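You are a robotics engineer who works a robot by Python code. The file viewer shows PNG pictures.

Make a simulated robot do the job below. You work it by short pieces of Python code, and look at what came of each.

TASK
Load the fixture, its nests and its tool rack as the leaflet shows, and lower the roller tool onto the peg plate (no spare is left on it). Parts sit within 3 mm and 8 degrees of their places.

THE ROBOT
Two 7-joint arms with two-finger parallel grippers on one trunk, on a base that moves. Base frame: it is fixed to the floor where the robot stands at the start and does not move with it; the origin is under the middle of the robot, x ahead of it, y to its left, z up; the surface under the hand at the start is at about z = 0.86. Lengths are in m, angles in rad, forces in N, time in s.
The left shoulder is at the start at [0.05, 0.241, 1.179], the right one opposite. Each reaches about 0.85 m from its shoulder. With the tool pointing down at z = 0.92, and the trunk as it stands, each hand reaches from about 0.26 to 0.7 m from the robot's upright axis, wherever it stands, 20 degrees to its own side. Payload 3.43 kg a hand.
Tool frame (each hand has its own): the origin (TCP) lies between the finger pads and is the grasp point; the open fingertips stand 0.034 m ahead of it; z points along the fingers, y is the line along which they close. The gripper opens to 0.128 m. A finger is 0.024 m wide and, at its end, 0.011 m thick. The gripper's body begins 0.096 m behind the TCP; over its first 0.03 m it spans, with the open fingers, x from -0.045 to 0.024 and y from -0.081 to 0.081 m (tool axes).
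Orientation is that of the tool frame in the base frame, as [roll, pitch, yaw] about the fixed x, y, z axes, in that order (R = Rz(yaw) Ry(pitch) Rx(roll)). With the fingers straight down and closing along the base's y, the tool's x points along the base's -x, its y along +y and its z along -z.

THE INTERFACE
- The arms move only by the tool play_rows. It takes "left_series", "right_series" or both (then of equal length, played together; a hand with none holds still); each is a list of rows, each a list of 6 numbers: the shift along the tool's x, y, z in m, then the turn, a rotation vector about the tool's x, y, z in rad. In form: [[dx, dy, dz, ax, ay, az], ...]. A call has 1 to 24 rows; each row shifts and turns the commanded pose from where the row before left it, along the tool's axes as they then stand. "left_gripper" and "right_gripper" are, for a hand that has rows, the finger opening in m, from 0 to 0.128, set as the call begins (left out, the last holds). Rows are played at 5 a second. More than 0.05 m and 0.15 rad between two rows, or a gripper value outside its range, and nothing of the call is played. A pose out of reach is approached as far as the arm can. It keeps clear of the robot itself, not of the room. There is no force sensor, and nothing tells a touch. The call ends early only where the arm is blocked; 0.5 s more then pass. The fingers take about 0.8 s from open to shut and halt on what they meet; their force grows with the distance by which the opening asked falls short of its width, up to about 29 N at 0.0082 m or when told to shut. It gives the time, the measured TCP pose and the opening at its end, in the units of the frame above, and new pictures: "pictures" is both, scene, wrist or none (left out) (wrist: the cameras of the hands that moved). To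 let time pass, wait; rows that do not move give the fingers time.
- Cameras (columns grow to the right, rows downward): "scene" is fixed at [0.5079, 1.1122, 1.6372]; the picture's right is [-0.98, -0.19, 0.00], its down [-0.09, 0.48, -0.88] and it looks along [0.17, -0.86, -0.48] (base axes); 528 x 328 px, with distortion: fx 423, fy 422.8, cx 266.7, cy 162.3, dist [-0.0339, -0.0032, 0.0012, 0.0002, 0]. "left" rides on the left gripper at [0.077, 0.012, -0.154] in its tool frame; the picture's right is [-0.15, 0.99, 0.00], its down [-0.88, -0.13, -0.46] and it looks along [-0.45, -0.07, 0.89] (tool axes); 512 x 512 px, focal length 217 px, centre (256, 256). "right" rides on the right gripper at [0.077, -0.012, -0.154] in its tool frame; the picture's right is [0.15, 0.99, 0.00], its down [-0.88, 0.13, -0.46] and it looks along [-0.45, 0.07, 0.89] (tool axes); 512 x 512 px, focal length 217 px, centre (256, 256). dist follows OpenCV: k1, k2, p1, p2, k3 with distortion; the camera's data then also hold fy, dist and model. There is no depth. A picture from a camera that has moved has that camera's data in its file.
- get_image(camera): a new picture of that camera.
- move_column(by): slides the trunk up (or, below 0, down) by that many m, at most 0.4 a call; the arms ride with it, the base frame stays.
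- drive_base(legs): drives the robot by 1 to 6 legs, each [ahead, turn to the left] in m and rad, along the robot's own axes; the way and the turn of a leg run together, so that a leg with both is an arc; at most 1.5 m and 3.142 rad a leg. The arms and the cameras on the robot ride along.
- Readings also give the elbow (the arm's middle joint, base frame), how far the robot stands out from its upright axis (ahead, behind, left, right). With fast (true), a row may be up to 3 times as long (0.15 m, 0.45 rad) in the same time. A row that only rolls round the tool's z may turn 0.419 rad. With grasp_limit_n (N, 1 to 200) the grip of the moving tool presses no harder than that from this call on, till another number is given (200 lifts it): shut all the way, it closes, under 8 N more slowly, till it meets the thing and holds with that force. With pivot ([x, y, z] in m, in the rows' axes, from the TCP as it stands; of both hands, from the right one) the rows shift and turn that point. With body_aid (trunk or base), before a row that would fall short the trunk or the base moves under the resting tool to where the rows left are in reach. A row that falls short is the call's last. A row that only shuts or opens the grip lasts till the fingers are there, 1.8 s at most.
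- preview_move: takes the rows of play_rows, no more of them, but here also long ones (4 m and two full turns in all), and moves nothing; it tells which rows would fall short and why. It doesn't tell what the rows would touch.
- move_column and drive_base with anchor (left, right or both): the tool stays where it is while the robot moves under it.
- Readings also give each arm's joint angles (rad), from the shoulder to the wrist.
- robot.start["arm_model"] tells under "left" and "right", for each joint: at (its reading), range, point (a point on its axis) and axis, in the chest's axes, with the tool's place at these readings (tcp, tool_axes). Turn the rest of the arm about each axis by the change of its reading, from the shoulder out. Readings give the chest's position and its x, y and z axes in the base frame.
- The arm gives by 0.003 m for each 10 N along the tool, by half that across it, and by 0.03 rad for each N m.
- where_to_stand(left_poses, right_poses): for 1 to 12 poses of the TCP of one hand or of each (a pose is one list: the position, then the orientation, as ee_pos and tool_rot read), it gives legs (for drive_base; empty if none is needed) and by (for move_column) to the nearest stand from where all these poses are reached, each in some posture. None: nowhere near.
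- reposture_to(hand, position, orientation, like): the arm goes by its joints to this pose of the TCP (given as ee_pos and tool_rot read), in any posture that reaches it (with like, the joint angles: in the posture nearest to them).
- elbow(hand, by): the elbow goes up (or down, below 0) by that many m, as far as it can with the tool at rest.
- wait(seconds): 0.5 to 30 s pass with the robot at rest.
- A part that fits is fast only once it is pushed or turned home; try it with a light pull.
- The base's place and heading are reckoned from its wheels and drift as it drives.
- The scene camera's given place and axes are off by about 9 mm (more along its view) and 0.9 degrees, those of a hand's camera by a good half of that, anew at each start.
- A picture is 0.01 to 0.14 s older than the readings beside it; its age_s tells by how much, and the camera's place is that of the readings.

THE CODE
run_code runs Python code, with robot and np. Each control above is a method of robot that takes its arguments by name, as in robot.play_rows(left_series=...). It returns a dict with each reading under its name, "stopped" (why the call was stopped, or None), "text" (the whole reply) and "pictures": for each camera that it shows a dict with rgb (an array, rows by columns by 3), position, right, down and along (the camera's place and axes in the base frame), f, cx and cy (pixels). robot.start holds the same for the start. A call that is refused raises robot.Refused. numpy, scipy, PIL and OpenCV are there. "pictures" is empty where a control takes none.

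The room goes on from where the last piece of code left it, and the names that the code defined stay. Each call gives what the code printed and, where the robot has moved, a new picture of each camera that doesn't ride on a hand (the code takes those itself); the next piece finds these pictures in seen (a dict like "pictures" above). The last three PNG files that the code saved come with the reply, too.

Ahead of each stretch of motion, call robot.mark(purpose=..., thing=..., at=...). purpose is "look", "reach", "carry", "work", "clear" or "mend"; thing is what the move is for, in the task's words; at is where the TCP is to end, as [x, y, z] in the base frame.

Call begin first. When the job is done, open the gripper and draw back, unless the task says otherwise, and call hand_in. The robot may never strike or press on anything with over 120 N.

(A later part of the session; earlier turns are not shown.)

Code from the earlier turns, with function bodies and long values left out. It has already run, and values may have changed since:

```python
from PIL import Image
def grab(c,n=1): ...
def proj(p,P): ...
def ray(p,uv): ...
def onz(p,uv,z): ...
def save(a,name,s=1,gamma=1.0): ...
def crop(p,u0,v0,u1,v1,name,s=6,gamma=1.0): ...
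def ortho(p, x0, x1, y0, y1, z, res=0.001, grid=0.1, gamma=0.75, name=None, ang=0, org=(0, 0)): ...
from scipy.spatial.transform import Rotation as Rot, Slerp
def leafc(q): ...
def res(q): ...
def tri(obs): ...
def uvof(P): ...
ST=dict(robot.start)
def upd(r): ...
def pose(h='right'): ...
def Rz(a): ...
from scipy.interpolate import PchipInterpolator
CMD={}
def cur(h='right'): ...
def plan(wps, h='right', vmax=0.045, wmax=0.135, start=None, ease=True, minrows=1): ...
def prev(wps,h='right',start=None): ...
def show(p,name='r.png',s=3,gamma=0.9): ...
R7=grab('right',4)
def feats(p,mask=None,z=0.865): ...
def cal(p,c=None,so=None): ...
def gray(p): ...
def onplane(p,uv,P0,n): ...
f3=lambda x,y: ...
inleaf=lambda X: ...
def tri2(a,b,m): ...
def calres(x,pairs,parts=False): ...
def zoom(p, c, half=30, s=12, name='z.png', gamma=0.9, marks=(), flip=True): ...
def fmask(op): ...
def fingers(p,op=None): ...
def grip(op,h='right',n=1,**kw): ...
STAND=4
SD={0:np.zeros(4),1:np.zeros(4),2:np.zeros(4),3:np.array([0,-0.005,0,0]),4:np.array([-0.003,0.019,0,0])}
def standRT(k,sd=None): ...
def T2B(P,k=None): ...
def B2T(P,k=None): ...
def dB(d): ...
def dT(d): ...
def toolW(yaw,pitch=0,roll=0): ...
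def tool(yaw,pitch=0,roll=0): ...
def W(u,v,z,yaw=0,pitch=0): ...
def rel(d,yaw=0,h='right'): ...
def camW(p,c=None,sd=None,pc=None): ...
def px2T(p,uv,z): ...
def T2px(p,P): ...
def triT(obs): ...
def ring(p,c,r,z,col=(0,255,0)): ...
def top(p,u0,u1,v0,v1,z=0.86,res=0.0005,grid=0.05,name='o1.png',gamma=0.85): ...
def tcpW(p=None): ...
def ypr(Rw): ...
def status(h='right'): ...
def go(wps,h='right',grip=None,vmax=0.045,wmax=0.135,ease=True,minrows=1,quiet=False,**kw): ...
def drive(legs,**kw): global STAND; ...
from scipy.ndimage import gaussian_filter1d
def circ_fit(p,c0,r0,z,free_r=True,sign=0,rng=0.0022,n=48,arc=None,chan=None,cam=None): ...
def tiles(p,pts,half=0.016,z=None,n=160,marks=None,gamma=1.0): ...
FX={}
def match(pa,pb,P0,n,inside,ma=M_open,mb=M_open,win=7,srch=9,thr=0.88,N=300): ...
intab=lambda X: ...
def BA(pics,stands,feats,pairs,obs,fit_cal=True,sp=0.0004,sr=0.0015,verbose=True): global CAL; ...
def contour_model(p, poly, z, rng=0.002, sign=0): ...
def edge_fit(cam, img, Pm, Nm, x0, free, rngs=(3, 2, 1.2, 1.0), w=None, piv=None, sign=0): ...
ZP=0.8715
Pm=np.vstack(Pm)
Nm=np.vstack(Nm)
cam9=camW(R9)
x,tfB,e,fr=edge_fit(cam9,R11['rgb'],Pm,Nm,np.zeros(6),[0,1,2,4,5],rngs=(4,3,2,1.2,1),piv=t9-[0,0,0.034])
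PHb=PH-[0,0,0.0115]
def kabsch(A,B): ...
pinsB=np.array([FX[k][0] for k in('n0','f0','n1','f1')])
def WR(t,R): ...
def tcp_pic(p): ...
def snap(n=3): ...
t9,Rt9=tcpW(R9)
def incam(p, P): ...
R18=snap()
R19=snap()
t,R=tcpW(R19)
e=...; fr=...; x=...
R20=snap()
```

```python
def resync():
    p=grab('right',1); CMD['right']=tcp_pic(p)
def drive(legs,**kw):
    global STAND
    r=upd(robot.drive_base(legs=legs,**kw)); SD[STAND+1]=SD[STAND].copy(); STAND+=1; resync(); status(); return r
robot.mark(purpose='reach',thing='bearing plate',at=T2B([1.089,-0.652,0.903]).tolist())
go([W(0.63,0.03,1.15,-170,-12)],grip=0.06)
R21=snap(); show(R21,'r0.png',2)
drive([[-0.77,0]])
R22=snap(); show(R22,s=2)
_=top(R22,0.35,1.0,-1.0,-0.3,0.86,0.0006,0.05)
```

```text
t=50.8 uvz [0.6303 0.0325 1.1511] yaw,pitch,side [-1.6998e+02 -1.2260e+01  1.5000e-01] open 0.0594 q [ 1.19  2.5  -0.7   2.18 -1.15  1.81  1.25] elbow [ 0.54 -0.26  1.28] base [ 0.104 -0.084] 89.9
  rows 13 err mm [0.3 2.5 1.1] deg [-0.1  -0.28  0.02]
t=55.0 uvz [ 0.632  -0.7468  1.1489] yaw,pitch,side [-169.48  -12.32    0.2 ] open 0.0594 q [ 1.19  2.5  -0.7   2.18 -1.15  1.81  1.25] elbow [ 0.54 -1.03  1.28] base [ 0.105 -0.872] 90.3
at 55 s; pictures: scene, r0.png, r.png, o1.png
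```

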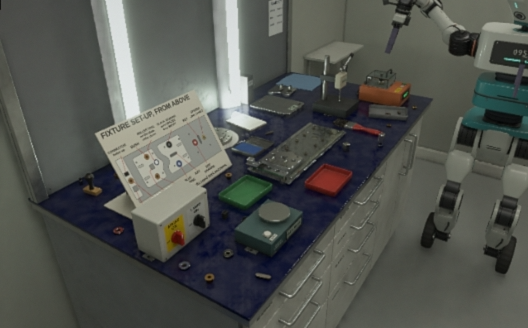

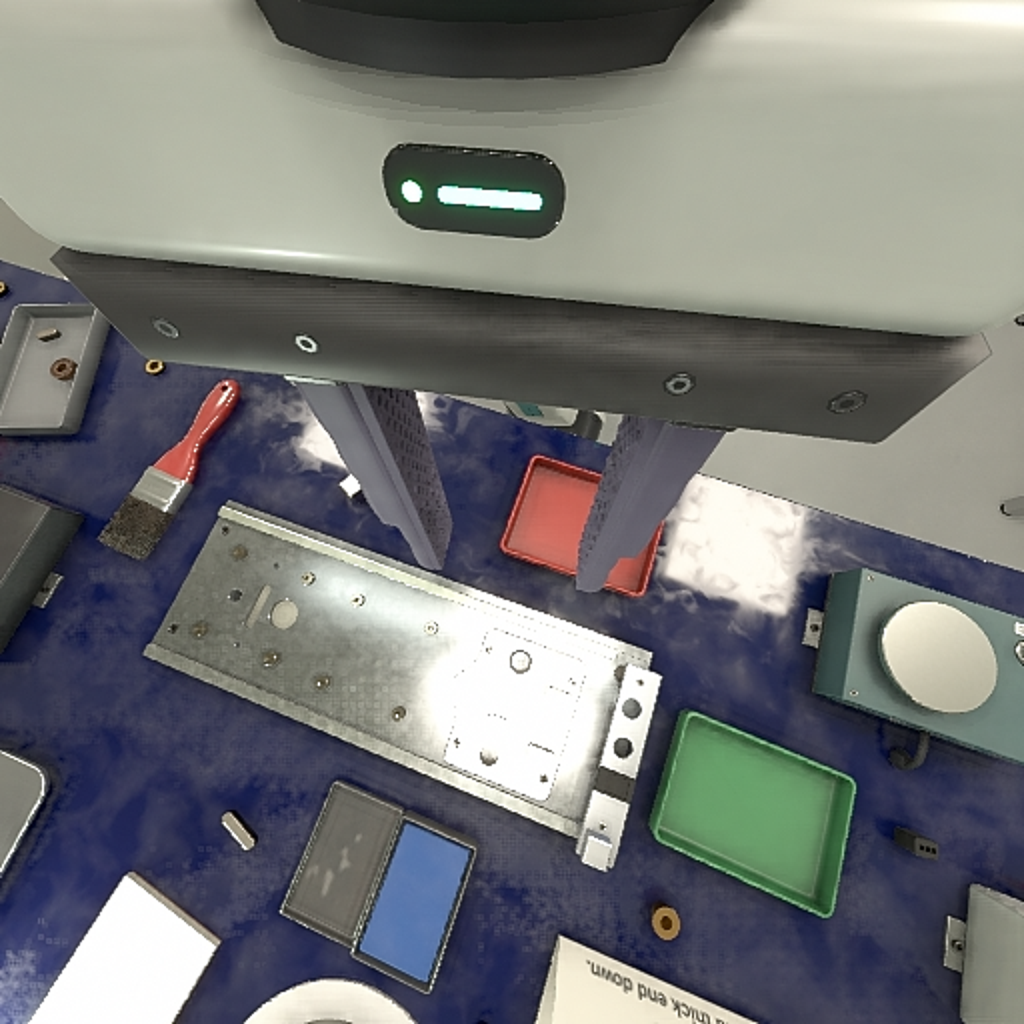

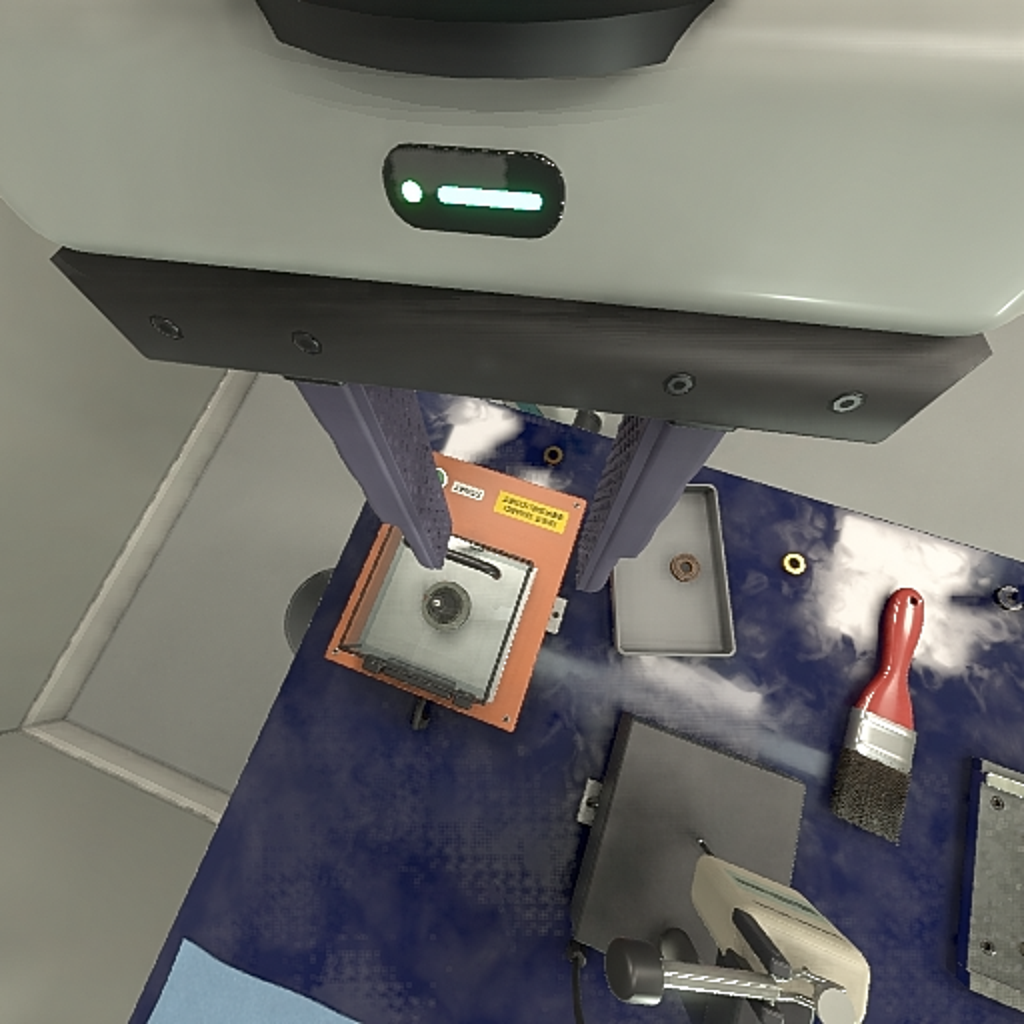

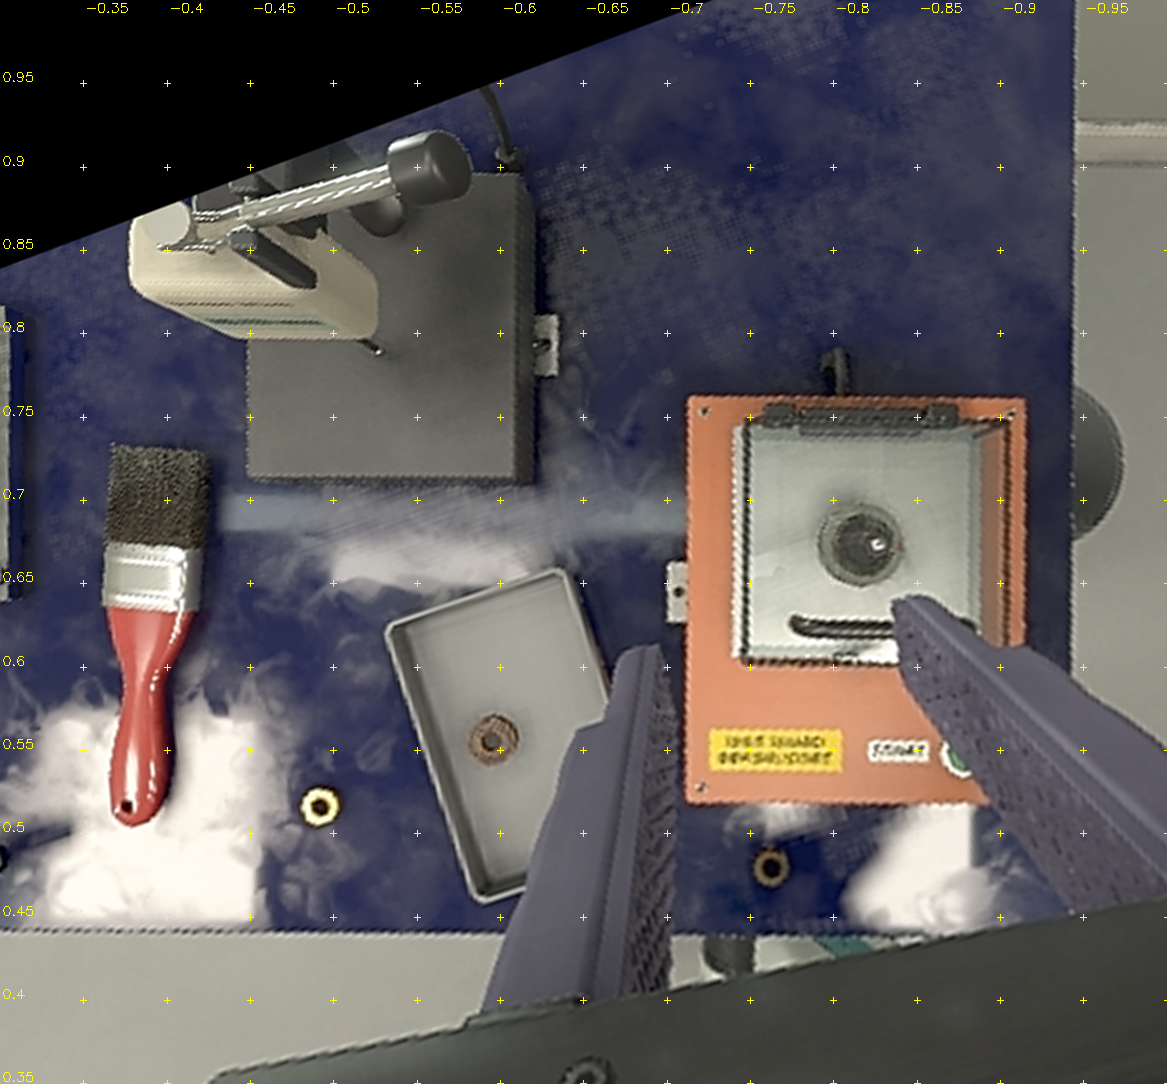

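```python
SD[STAND][:2]+=[0.002,-0.009]
_=top(R7,1.03,1.22,-0.70,-0.52,0.8715,0.0002,0.02,'o1.png')
wp=[W(0.85,-0.79,1.11,-162,-38),W(1.035,-0.677,0.965,-156,-55)]
prev(wp+[W(1.089,-0.652,0.903,-156,-55)])
go(wp,grip=0.05)
R23=snap(); show(R23)
_=top(R23,1.03,1.22,-0.70,-0.52,0.8715,0.0002,0.02,'o2.png')
```

```text
15 every row is in reach
t=58.0 uvz [ 1.0348 -0.678   0.9647] yaw,pitch,side [-156.01  -54.95    0.18] open 0.0498 q [ 2.02  2.12 -1.89  1.22 -2.21  0.66  0.49] elbow [ 0.62 -0.94  1.11] base [ 0.103 -0.864] 90.3
  rows 13 err mm [-0.2 -1.  -0.3] deg [-0.19 -0.03 -0.01]
at 58 s; pictures: scene, o1.png, r.png, o2.png
```

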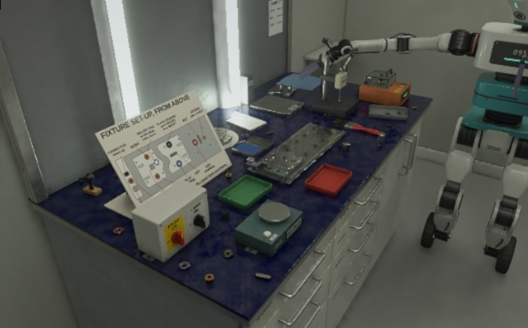

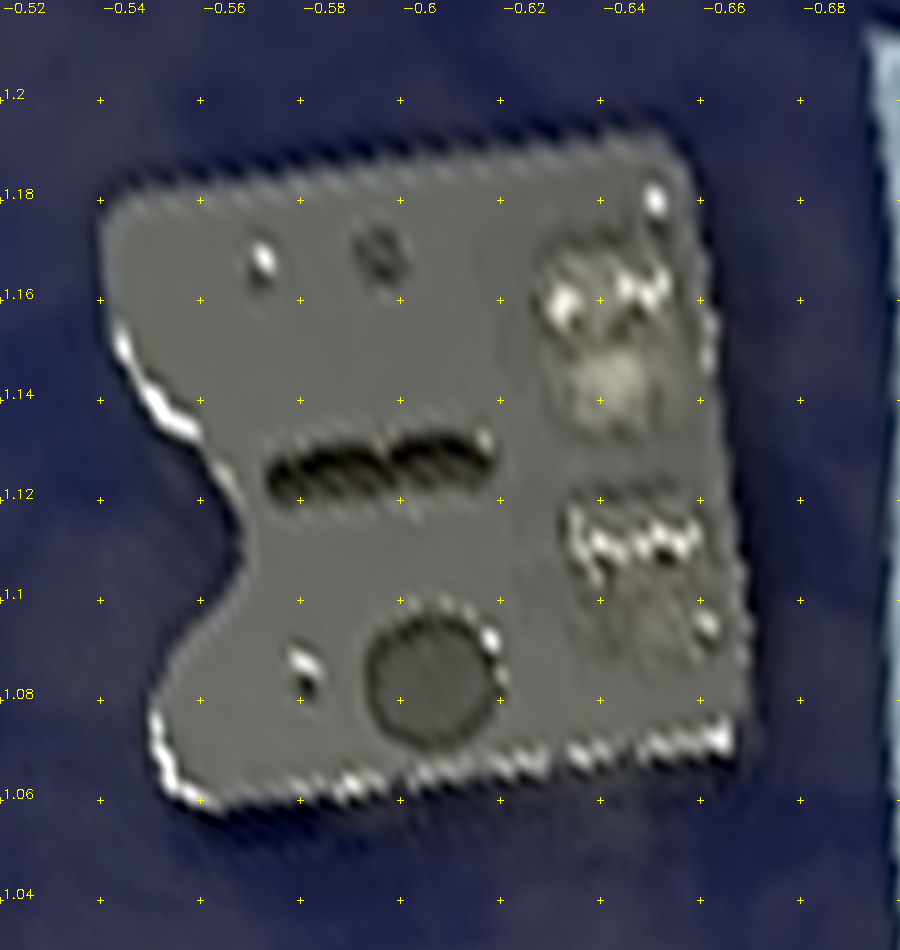

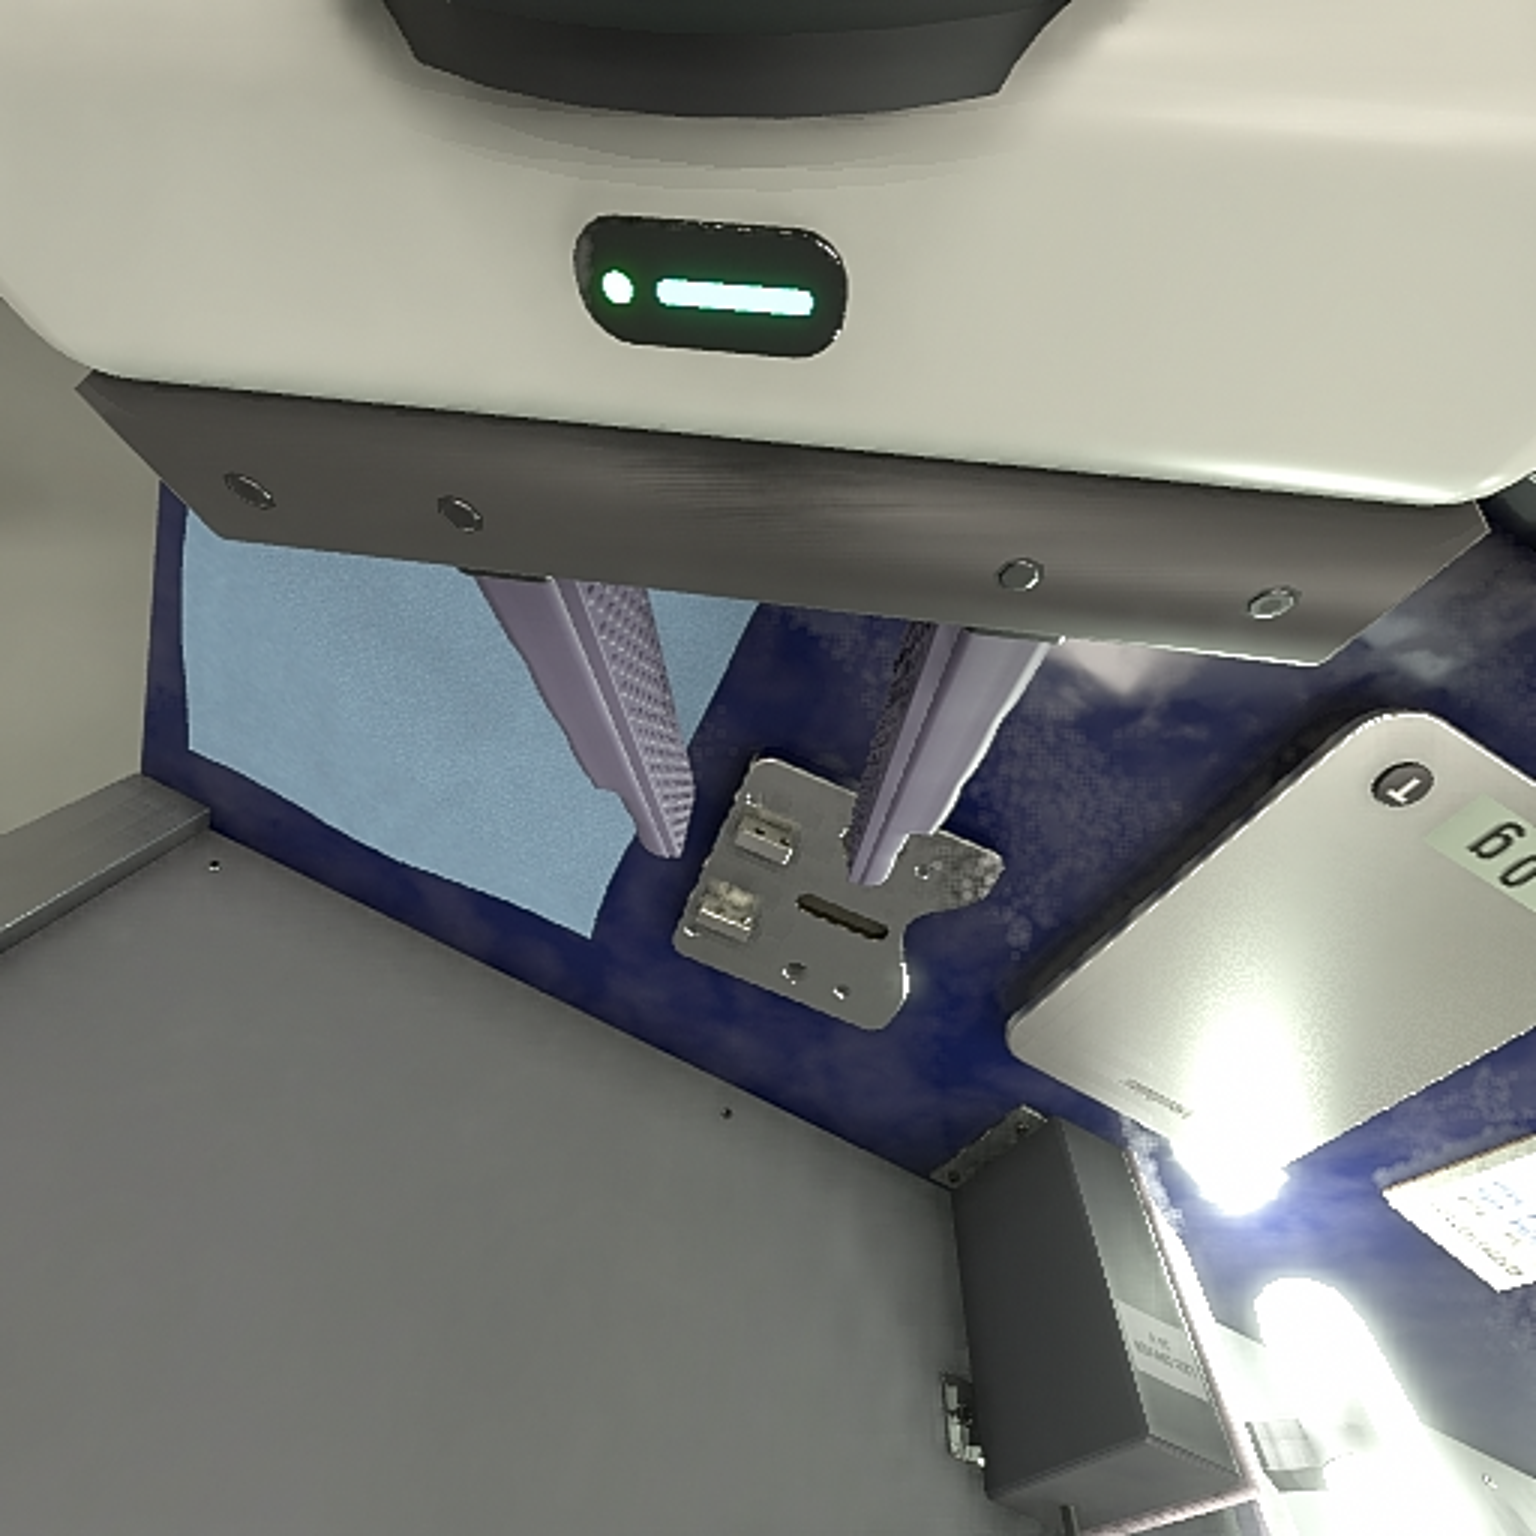

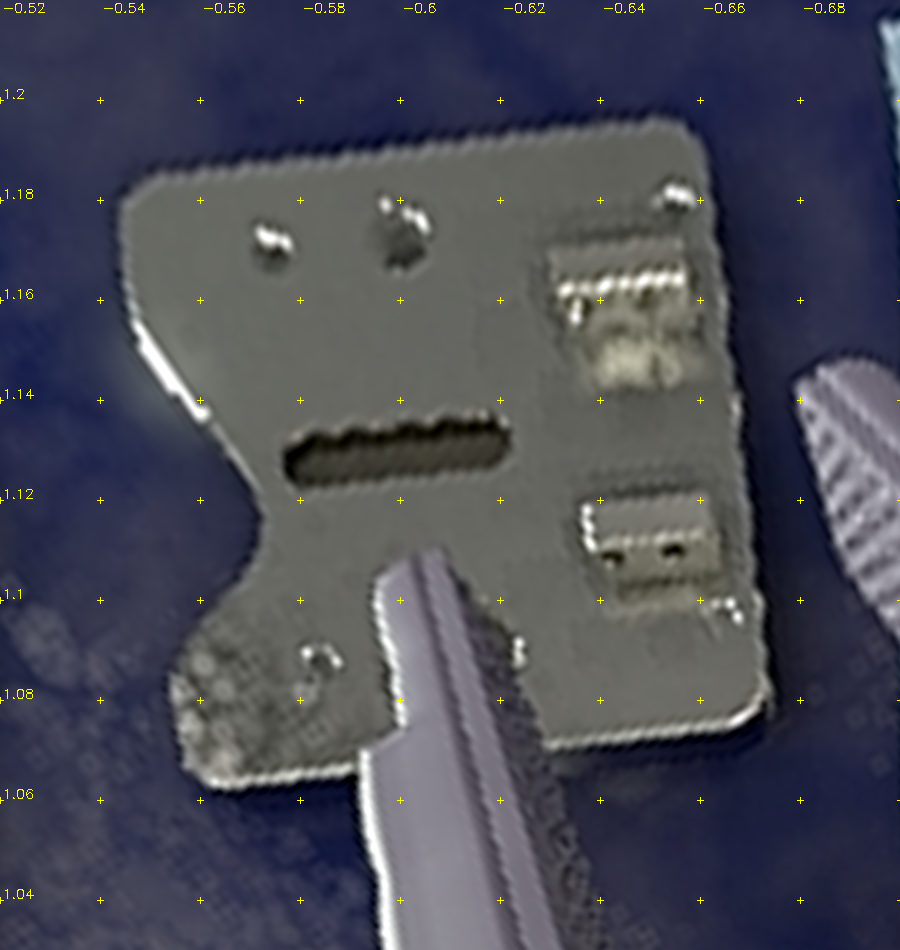

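```python
def pinch(u,v,az,t,z=0.8725,fw=0.003):
    R=toolW(az-180,-t); d=np.array([np.cos(np.radians(az)),np.sin(np.radians(az)),0])
    e=np.array([u,v,z])+fw*d
    return WR(e-R@np.array([-0.012,0,0.034]),R)
def fingers(p,op=None):
    t,R=p['tcp']; op=p['open'] if op is None else op; out=[]
    for sg in(-1,1):
        pts=np.array([[0.012,sg*op/2,-0.02],[0.012,sg*op/2,0.034],[-0.012,sg*op/2,0.034],[-0.012,sg*op/2,-0.02]])
        out.append((proj(cal(p),t+pts@R.T),(0,255,0)))
    return out
CMD['right']=R23['tcp']
wp=[pinch(1.10,-0.654,19,52,0.895),pinch(1.1085,-0.651,19,52,0.874)]
prev(wp)
robot.mark(purpose='reach',thing='bearing plate',at=wp[-1][0].tolist())
go(wp,vmax=0.025)
R24=snap(); t,R=tcpW(R24); print(t.round(4),'lower edge',(t+R@[-0.012,0,0.034]).round(4))
_=zoom(R24,(255,225),65,9,'z.png',0.8,fingers(R24))
_=top(R24,1.03,1.22,-0.70,-0.52,0.8715,0.0002,0.02,'o2.png')
```

```text
4 every row is in reach
t=59.6 uvz [ 1.0916 -0.6566  0.9059] yaw,pitch,side [-1.6101e+02 -5.1970e+01  1.3000e-01] open 0.0498 q [ 2.52  1.82 -2.56  0.62 -1.91  0.49  0.32] elbow [ 0.65 -0.84  1.11] base [ 0.103 -0.864] 90.3
  rows 6 err mm [-1.4 -0.2  1.5] deg [-0.13 -0.01 -0.01]
[ 1.0927 -0.6577  0.9061] lower edge [ 1.111  -0.6515  0.8757]
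at 60 s; pictures: scene, z.png, o2.png
```

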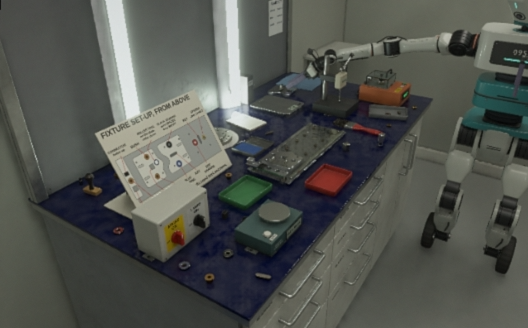

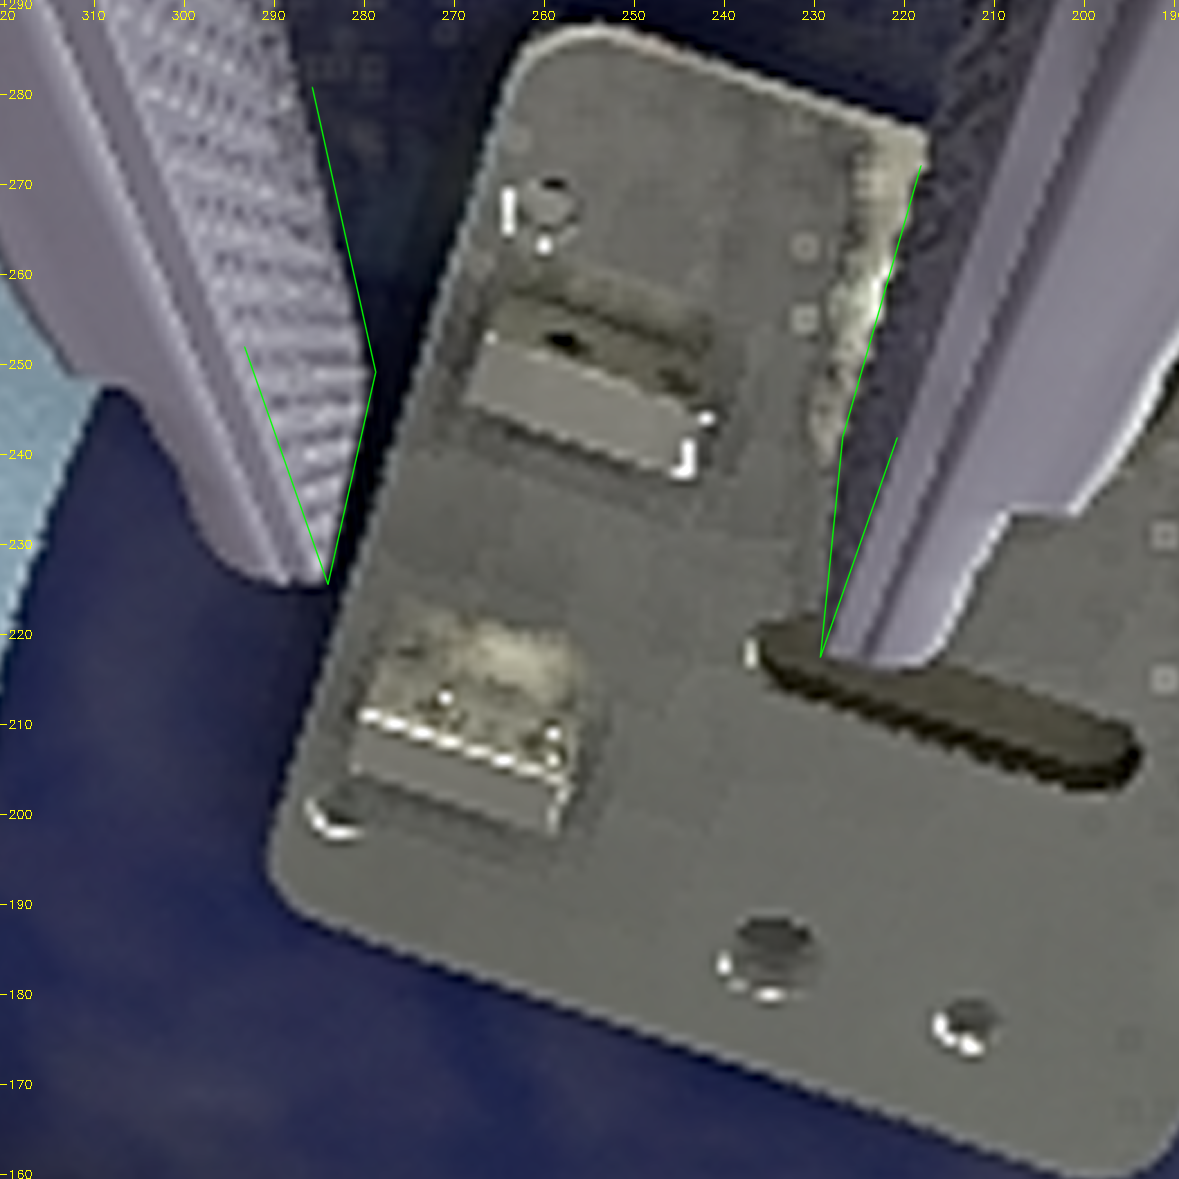

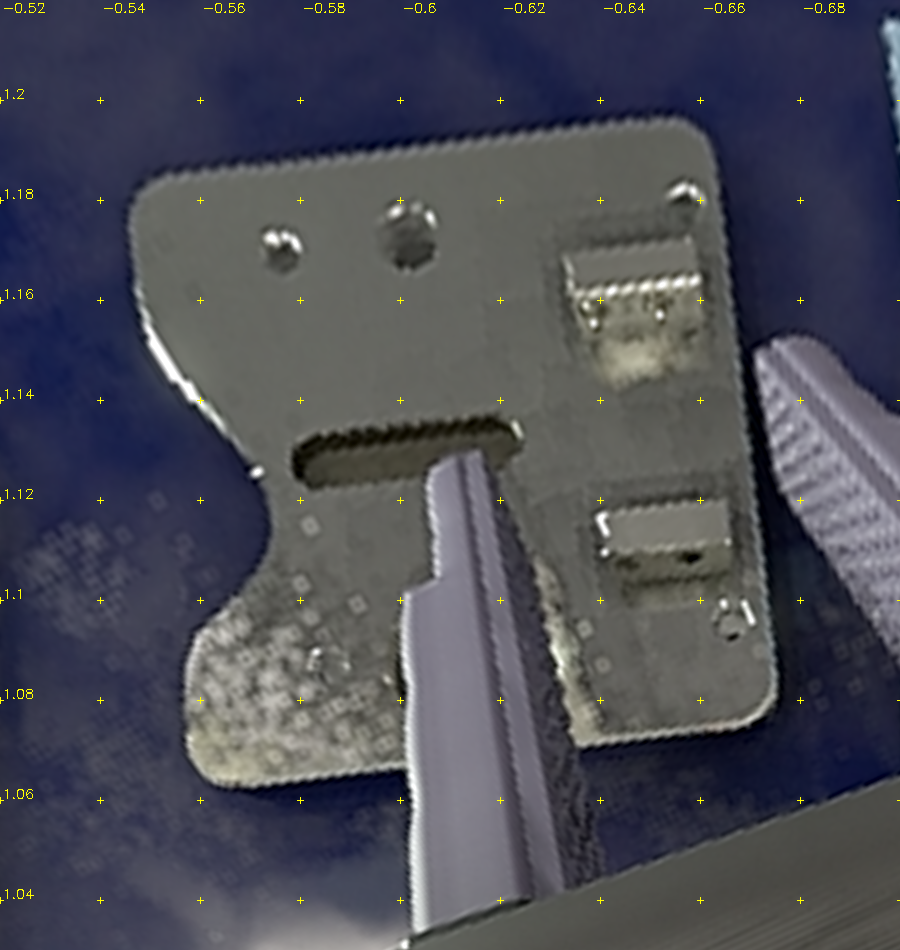

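```python
CMD['right']=R24['tcp']
go([pinch(1.109,-0.6535,19,52,0.873)],grip=0.0,minrows=5,ease=False)
if ST['right_opening']>0.03: grip(0.0)
R25=snap(); t,R=tcpW(R25); print(t.round(4),'lower edge',(t+R@[-0.012,0,0.034]).round(4))
_=top(R25,1.03,1.22,-0.70,-0.52,0.8715,0.0002,0.02,'o2.png')
```

```text
t=60.7 uvz [ 1.0914 -0.6574  0.9054] yaw,pitch,side [-1.6097e+02 -5.2430e+01 -1.3000e-01] open 0.0243 q [ 2.57  1.85 -2.54  0.61 -1.97  0.5   0.31] elbow [ 0.65 -0.84  1.1 ] base [ 0.103 -0.864] 90.3
  rows 5 err mm [-2.1  1.4  2. ] deg [ 0.26 -0.36  0.03]
[ 1.0926 -0.6594  0.9046] lower edge [ 1.1111 -0.6529  0.8743]
at 61 s; pictures: scene, o2.png
```

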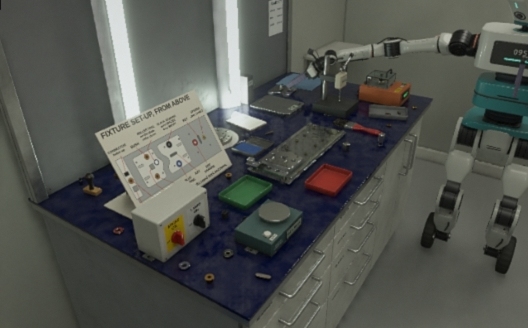

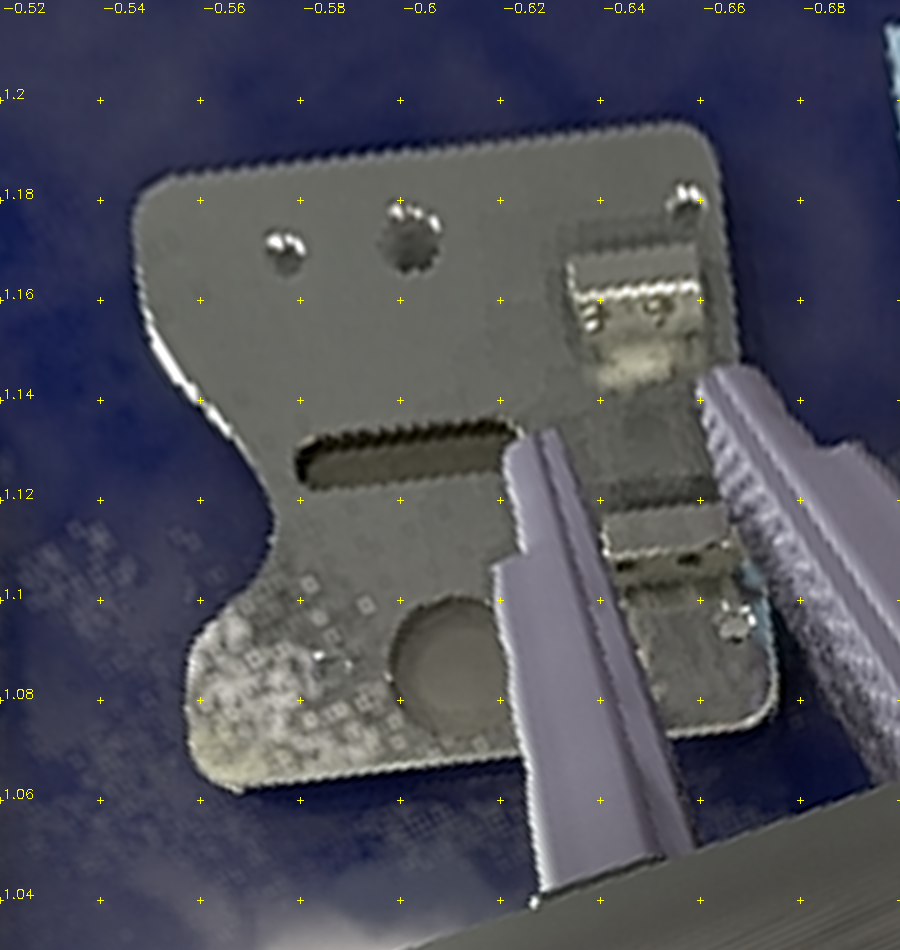

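```python
tA,RA=B2T(CMD['right'][0]),standRT(STAND)[0].T@CMD['right'][1]; PcA=np.array([1.129,-0.610,0.]); 
def slide(u,v,yaw,dz=0.0,dt=0):
    Q=Rz(np.radians(yaw-5.5)); t=np.array([u,v,dz])+Q@(tA-PcA); R=Q@RA
    if dt:
        pv=t+R@np.array([-0.0085,0,0.028]); R2=R@Rot.from_euler('y',np.radians(dt)).as_matrix(); t=pv-R2@np.array([-0.0085,0,0.028]); R=R2
    return WR(t,R)
wp1=[slide(1.07,-0.602,26,0.0005),slide(1.012,-0.603,43,0.0005)]
wp2=[slide(0.955,-0.656,44,0.0005),slide(0.90,-0.708,44,0.0005)]
prev(wp1+wp2)
robot.mark(purpose='carry',thing='bearing plate',at=wp2[-1][0].tolist())
go(wp1,vmax=0.022,wmax=0.09)
R26=snap(); 
_=top(R26,0.85,1.2,-0.78,-0.45,0.8715,0.0003,0.02,'o2.png')
```

```text
10 every row is in reach
t=62.9 uvz [ 1.0129 -0.6626  0.9033] yaw,pitch,side [-1.2395e+02 -5.2480e+01  9.0000e-02] open 0.0244 q [ 2.44  2.12 -1.93  0.78 -1.48  0.88 -0.91] elbow [ 0.62 -0.9   1.06] base [ 0.103 -0.864] 90.3
  rows 9 err mm [-0.7  0.7 -0.6] deg [ 0.35 -0.34 -0.45]
at 63 s; pictures: scene, o2.png
```

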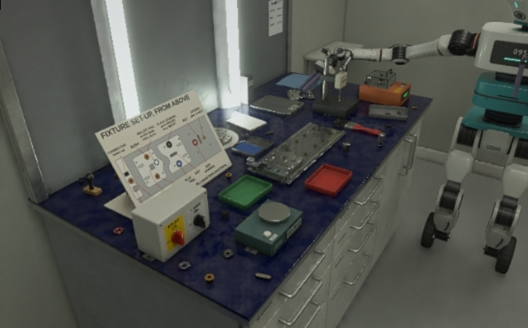

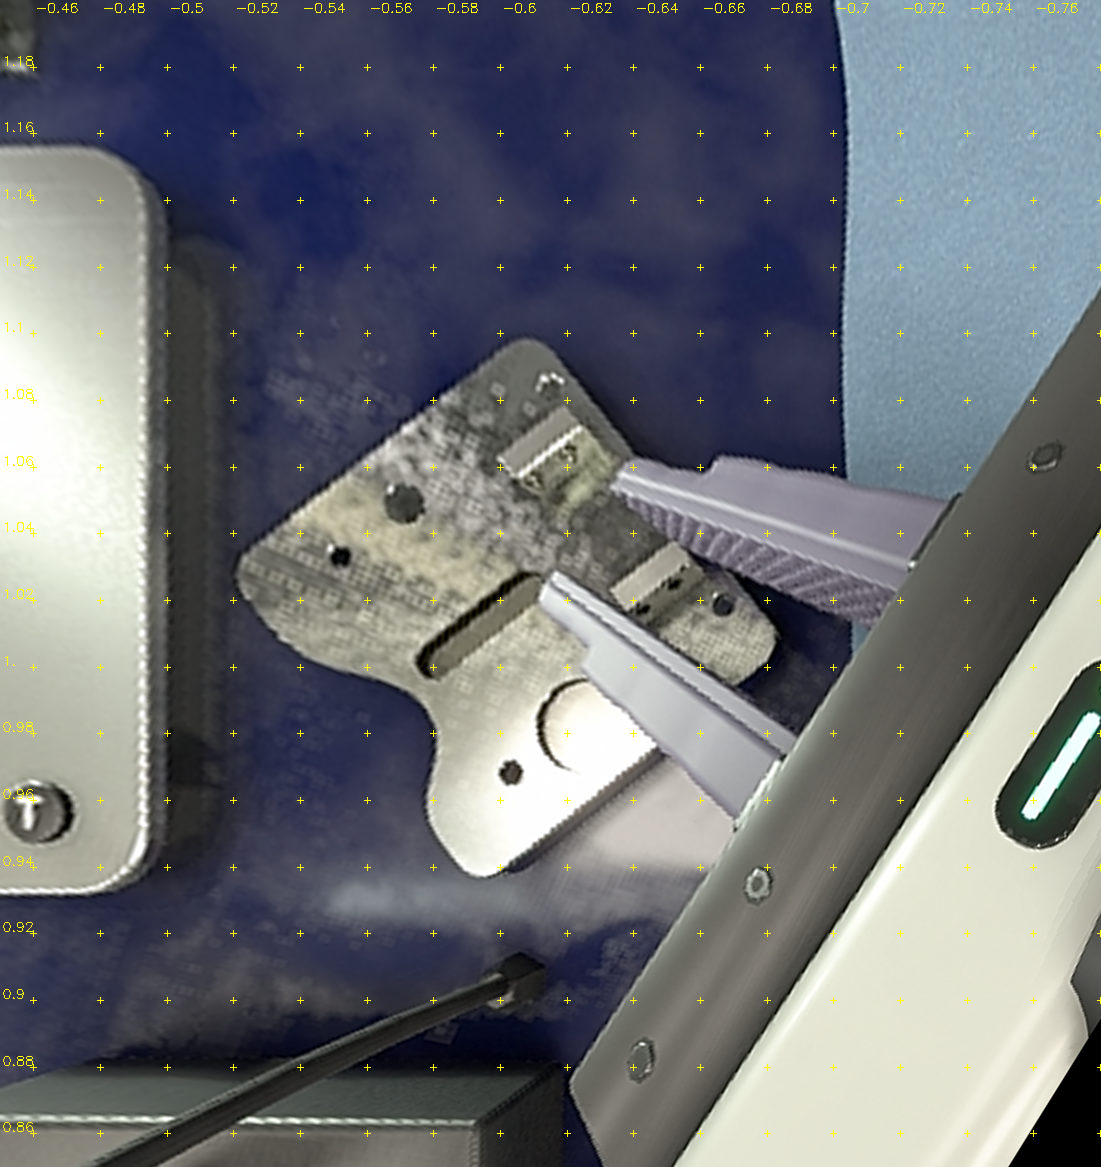

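```python
wp2=[slide(0.955,-0.656,45,0.0005),slide(0.895,-0.713,45,0.0005)]
go(wp2,vmax=0.024,wmax=0.09)
R27=snap(); 
_=top(R27,0.76,1.06,-0.84,-0.56,0.8715,0.0003,0.02,'o2.png')
```

```text
t=65.2 uvz [ 0.8978 -0.7723  0.9045] yaw,pitch,side [-1.217e+02 -5.237e+01 -6.000e-02] open 0.0244 q [ 1.83  2.56 -1.88  1.42 -1.05  0.67 -0.95] elbow [ 0.53 -1.05  1.11] base [ 0.103 -0.864] 90.3
  rows 9 err mm [-0.9  1.   0.6] deg [ 0.34 -0.15 -0.2 ]
at 65 s; pictures: scene, o2.png
```

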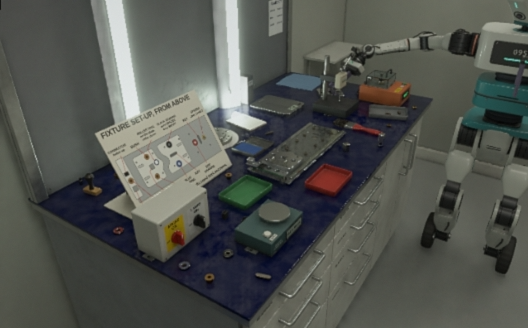

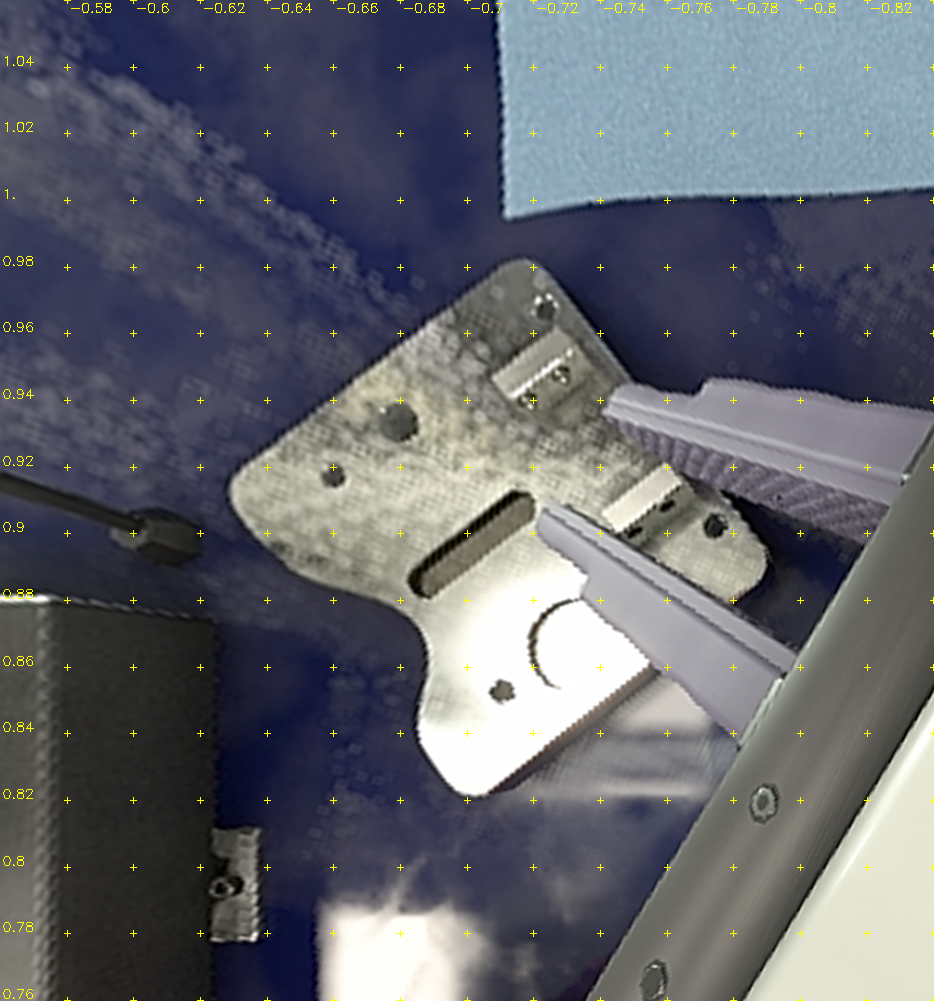

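```python
robot.mark(purpose='reach',thing='bearing plate',at=T2B([0.9263,-0.741,0.907]).tolist())
go([rel([0,0,0.001])],grip=0.074,minrows=2,ease=False,quiet=True)
go([rel([-0.003,-0.003,0.03]),W(0.912,-0.752,0.96,-85,-22),W(0.9263,-0.741,0.955,-52,0)],vmax=0.03)
R28=snap(); CMD['right']=R28['tcp']; t,R=tcpW(R28); print(t.round(4),ypr(R))
_=top(R28,0.8,1.0,-0.82,-0.61,0.8715,0.0002,0.02,'o2.png')
```

```text
t=69.5 uvz [ 0.9248 -0.7411  0.9519] yaw,pitch,side [-52.21  -0.23   0.21] open 0.0746 q [ 1.07  1.83 -1.34  0.72 -1.3   1.5  -1.76] elbow [ 0.65 -0.86  1.2 ] base [ 0.103 -0.864] 90.3
  rows 14 err mm [-1.5 -0.1 -3.1] deg [ 0.31 -0.02 -0.21]
[ 0.9254 -0.7407  0.9532] [-5.205e+01 -1.300e-01  4.000e-02]
at 69 s; pictures: scene, o2.png
```

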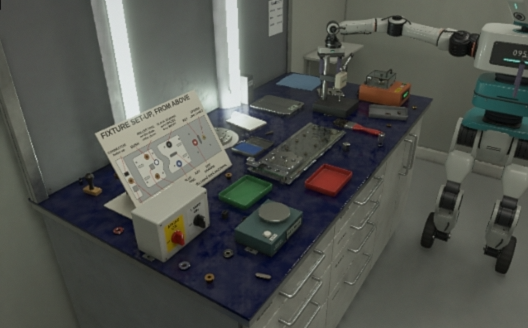

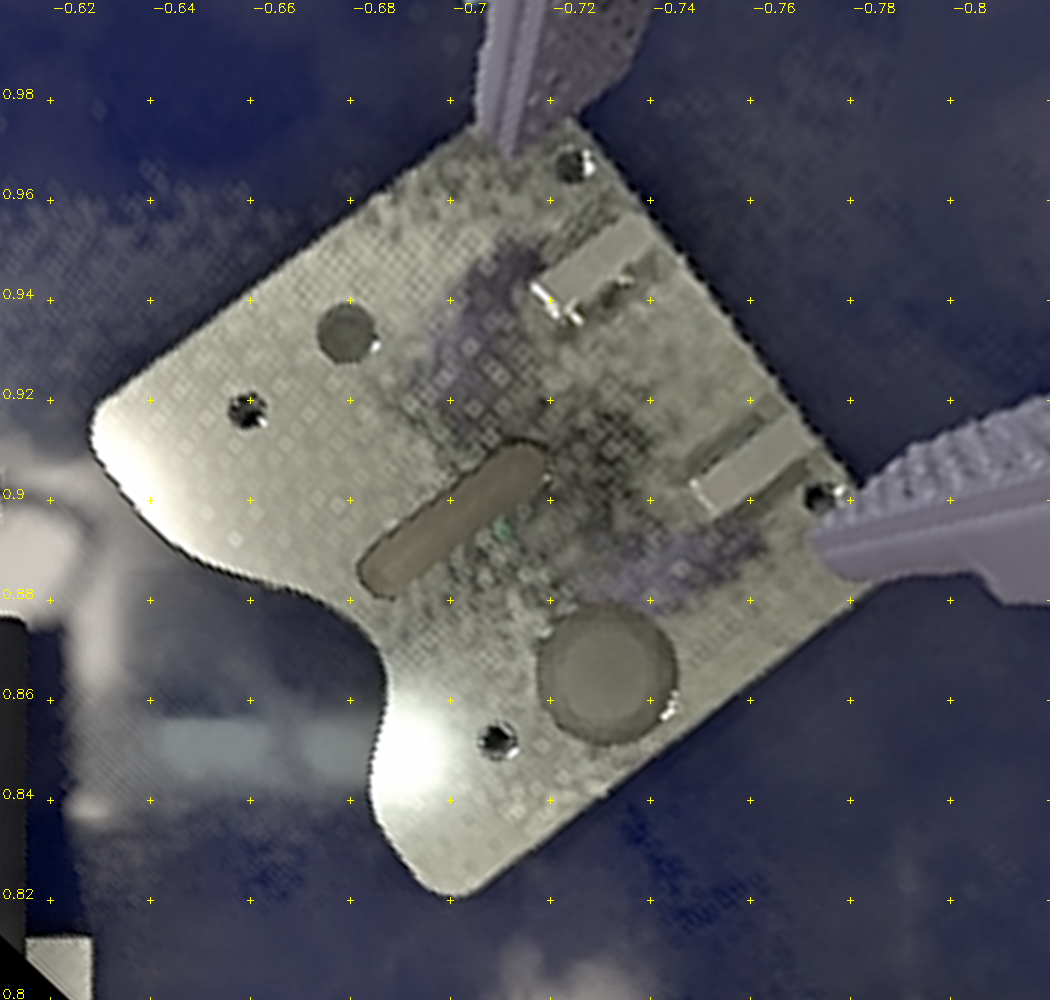

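```python
HA=[];PmA=[];NmA=[]
for c,r in [((0.967,-0.7245),0.0034),((0.9008,-0.774),0.0034),((0.9178,-0.6595),0.0034),((0.852,-0.7095),0.0034),((0.9335,-0.679),0.006),((0.8655,-0.7315),0.014)]:
    c,rr,e=circ_fit(R28,c,r,ZP,sign=1,rng=0.0015); HA.append([*c,rr])
    th=np.linspace(0,2*np.pi,int(rr*3000),endpoint=False); D=np.stack([np.cos(th),np.sin(th),0*th],1); PmA.append(np.r_[c,ZP]+D*rr); NmA.append(D)
HA=np.array(HA); print(HA.round(4)); print([np.linalg.norm(HA[a,:2]-HA[b,:2]).round(4) for a,b in[(0,1),(2,3),(0,2),(1,3)]])
o2=lambda pts:np.array([(1.0-y*0.0002,-0.61-x*0.0002) for x,y in pts])
def add_contour(p,Q,Pl,Nl,z,step=0.002):
    s_=np.r_[0,np.cumsum(np.linalg.norm(np.diff(Q,axis=0),axis=1))]
    Q=PchipInterpolator(s_,Q)(np.arange(0,s_[-1],step)); Q,N=contour_model(p,Q,z,0.0012); Q[1:-1]=gaussian_filter1d(Q,0.7,axis=0,mode='nearest')[1:-1]
    Pl.append(np.c_[Q,np.full(len(Q),z)]); Nl.append(np.c_[N,np.zeros(len(N))])
add_contour(R28,o2([(400,182),(300,255),(200,330),(120,390),(97,412),(92,440),(110,478),(150,527),(200,560),(260,580),(320,600),(365,633),(385,675),(382,730),(372,790),(385,835),(420,880),(455,897),(490,882),(600,800),(700,722),(770,668)]),PmA,NmA,ZP)
add_contour(R28,o2([(680,262),(720,310),(760,362)]),PmA,NmA,ZP)
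PmA=np.vstack(PmA);NmA=np.vstack(NmA)
go([W(0.9232,-0.741,0.93,-53,0),W(0.9232,-0.741,0.9066,-53,0)],vmax=0.02)
R29=snap(); t,R=tcpW(R29); print(t.round(4),ypr(R))
_=zoom(R29,(260,190),90,6,'z.png',0.9,fingers(R29)+[(u,(0,255,0)) for u in T2px(R29,PmA)[::2]])
```

```text
[[ 0.9666 -0.724   0.0032]
 [ 0.9002 -0.7739  0.0032]
 [ 0.9179 -0.6592  0.0036]
 [ 0.851  -0.7092  0.0032]
 [ 0.9334 -0.6792  0.006 ]
 [ 0.8651 -0.7313  0.0144]]
[np.float64(0.083), np.float64(0.0835), np.float64(0.0811), np.float64(0.0813)]
t=70.5 uvz [ 0.9232 -0.7401  0.9061] yaw,pitch,side [-53.01  -0.17   0.09] open 0.0744 q [ 1.11  1.8  -1.56  0.74 -1.17  1.36 -1.75] elbow [ 0.65 -0.85  1.2 ] base [ 0.103 -0.864] 90.3
  rows 4 err mm [-0.   0.9 -0.5] deg [ 0.19  0.03 -0.01]
[ 0.9228 -0.7406  0.9059] [-5.31e+01 -2.10e-01  4.00e-02]
at 71 s; pictures: scene, z.png
```

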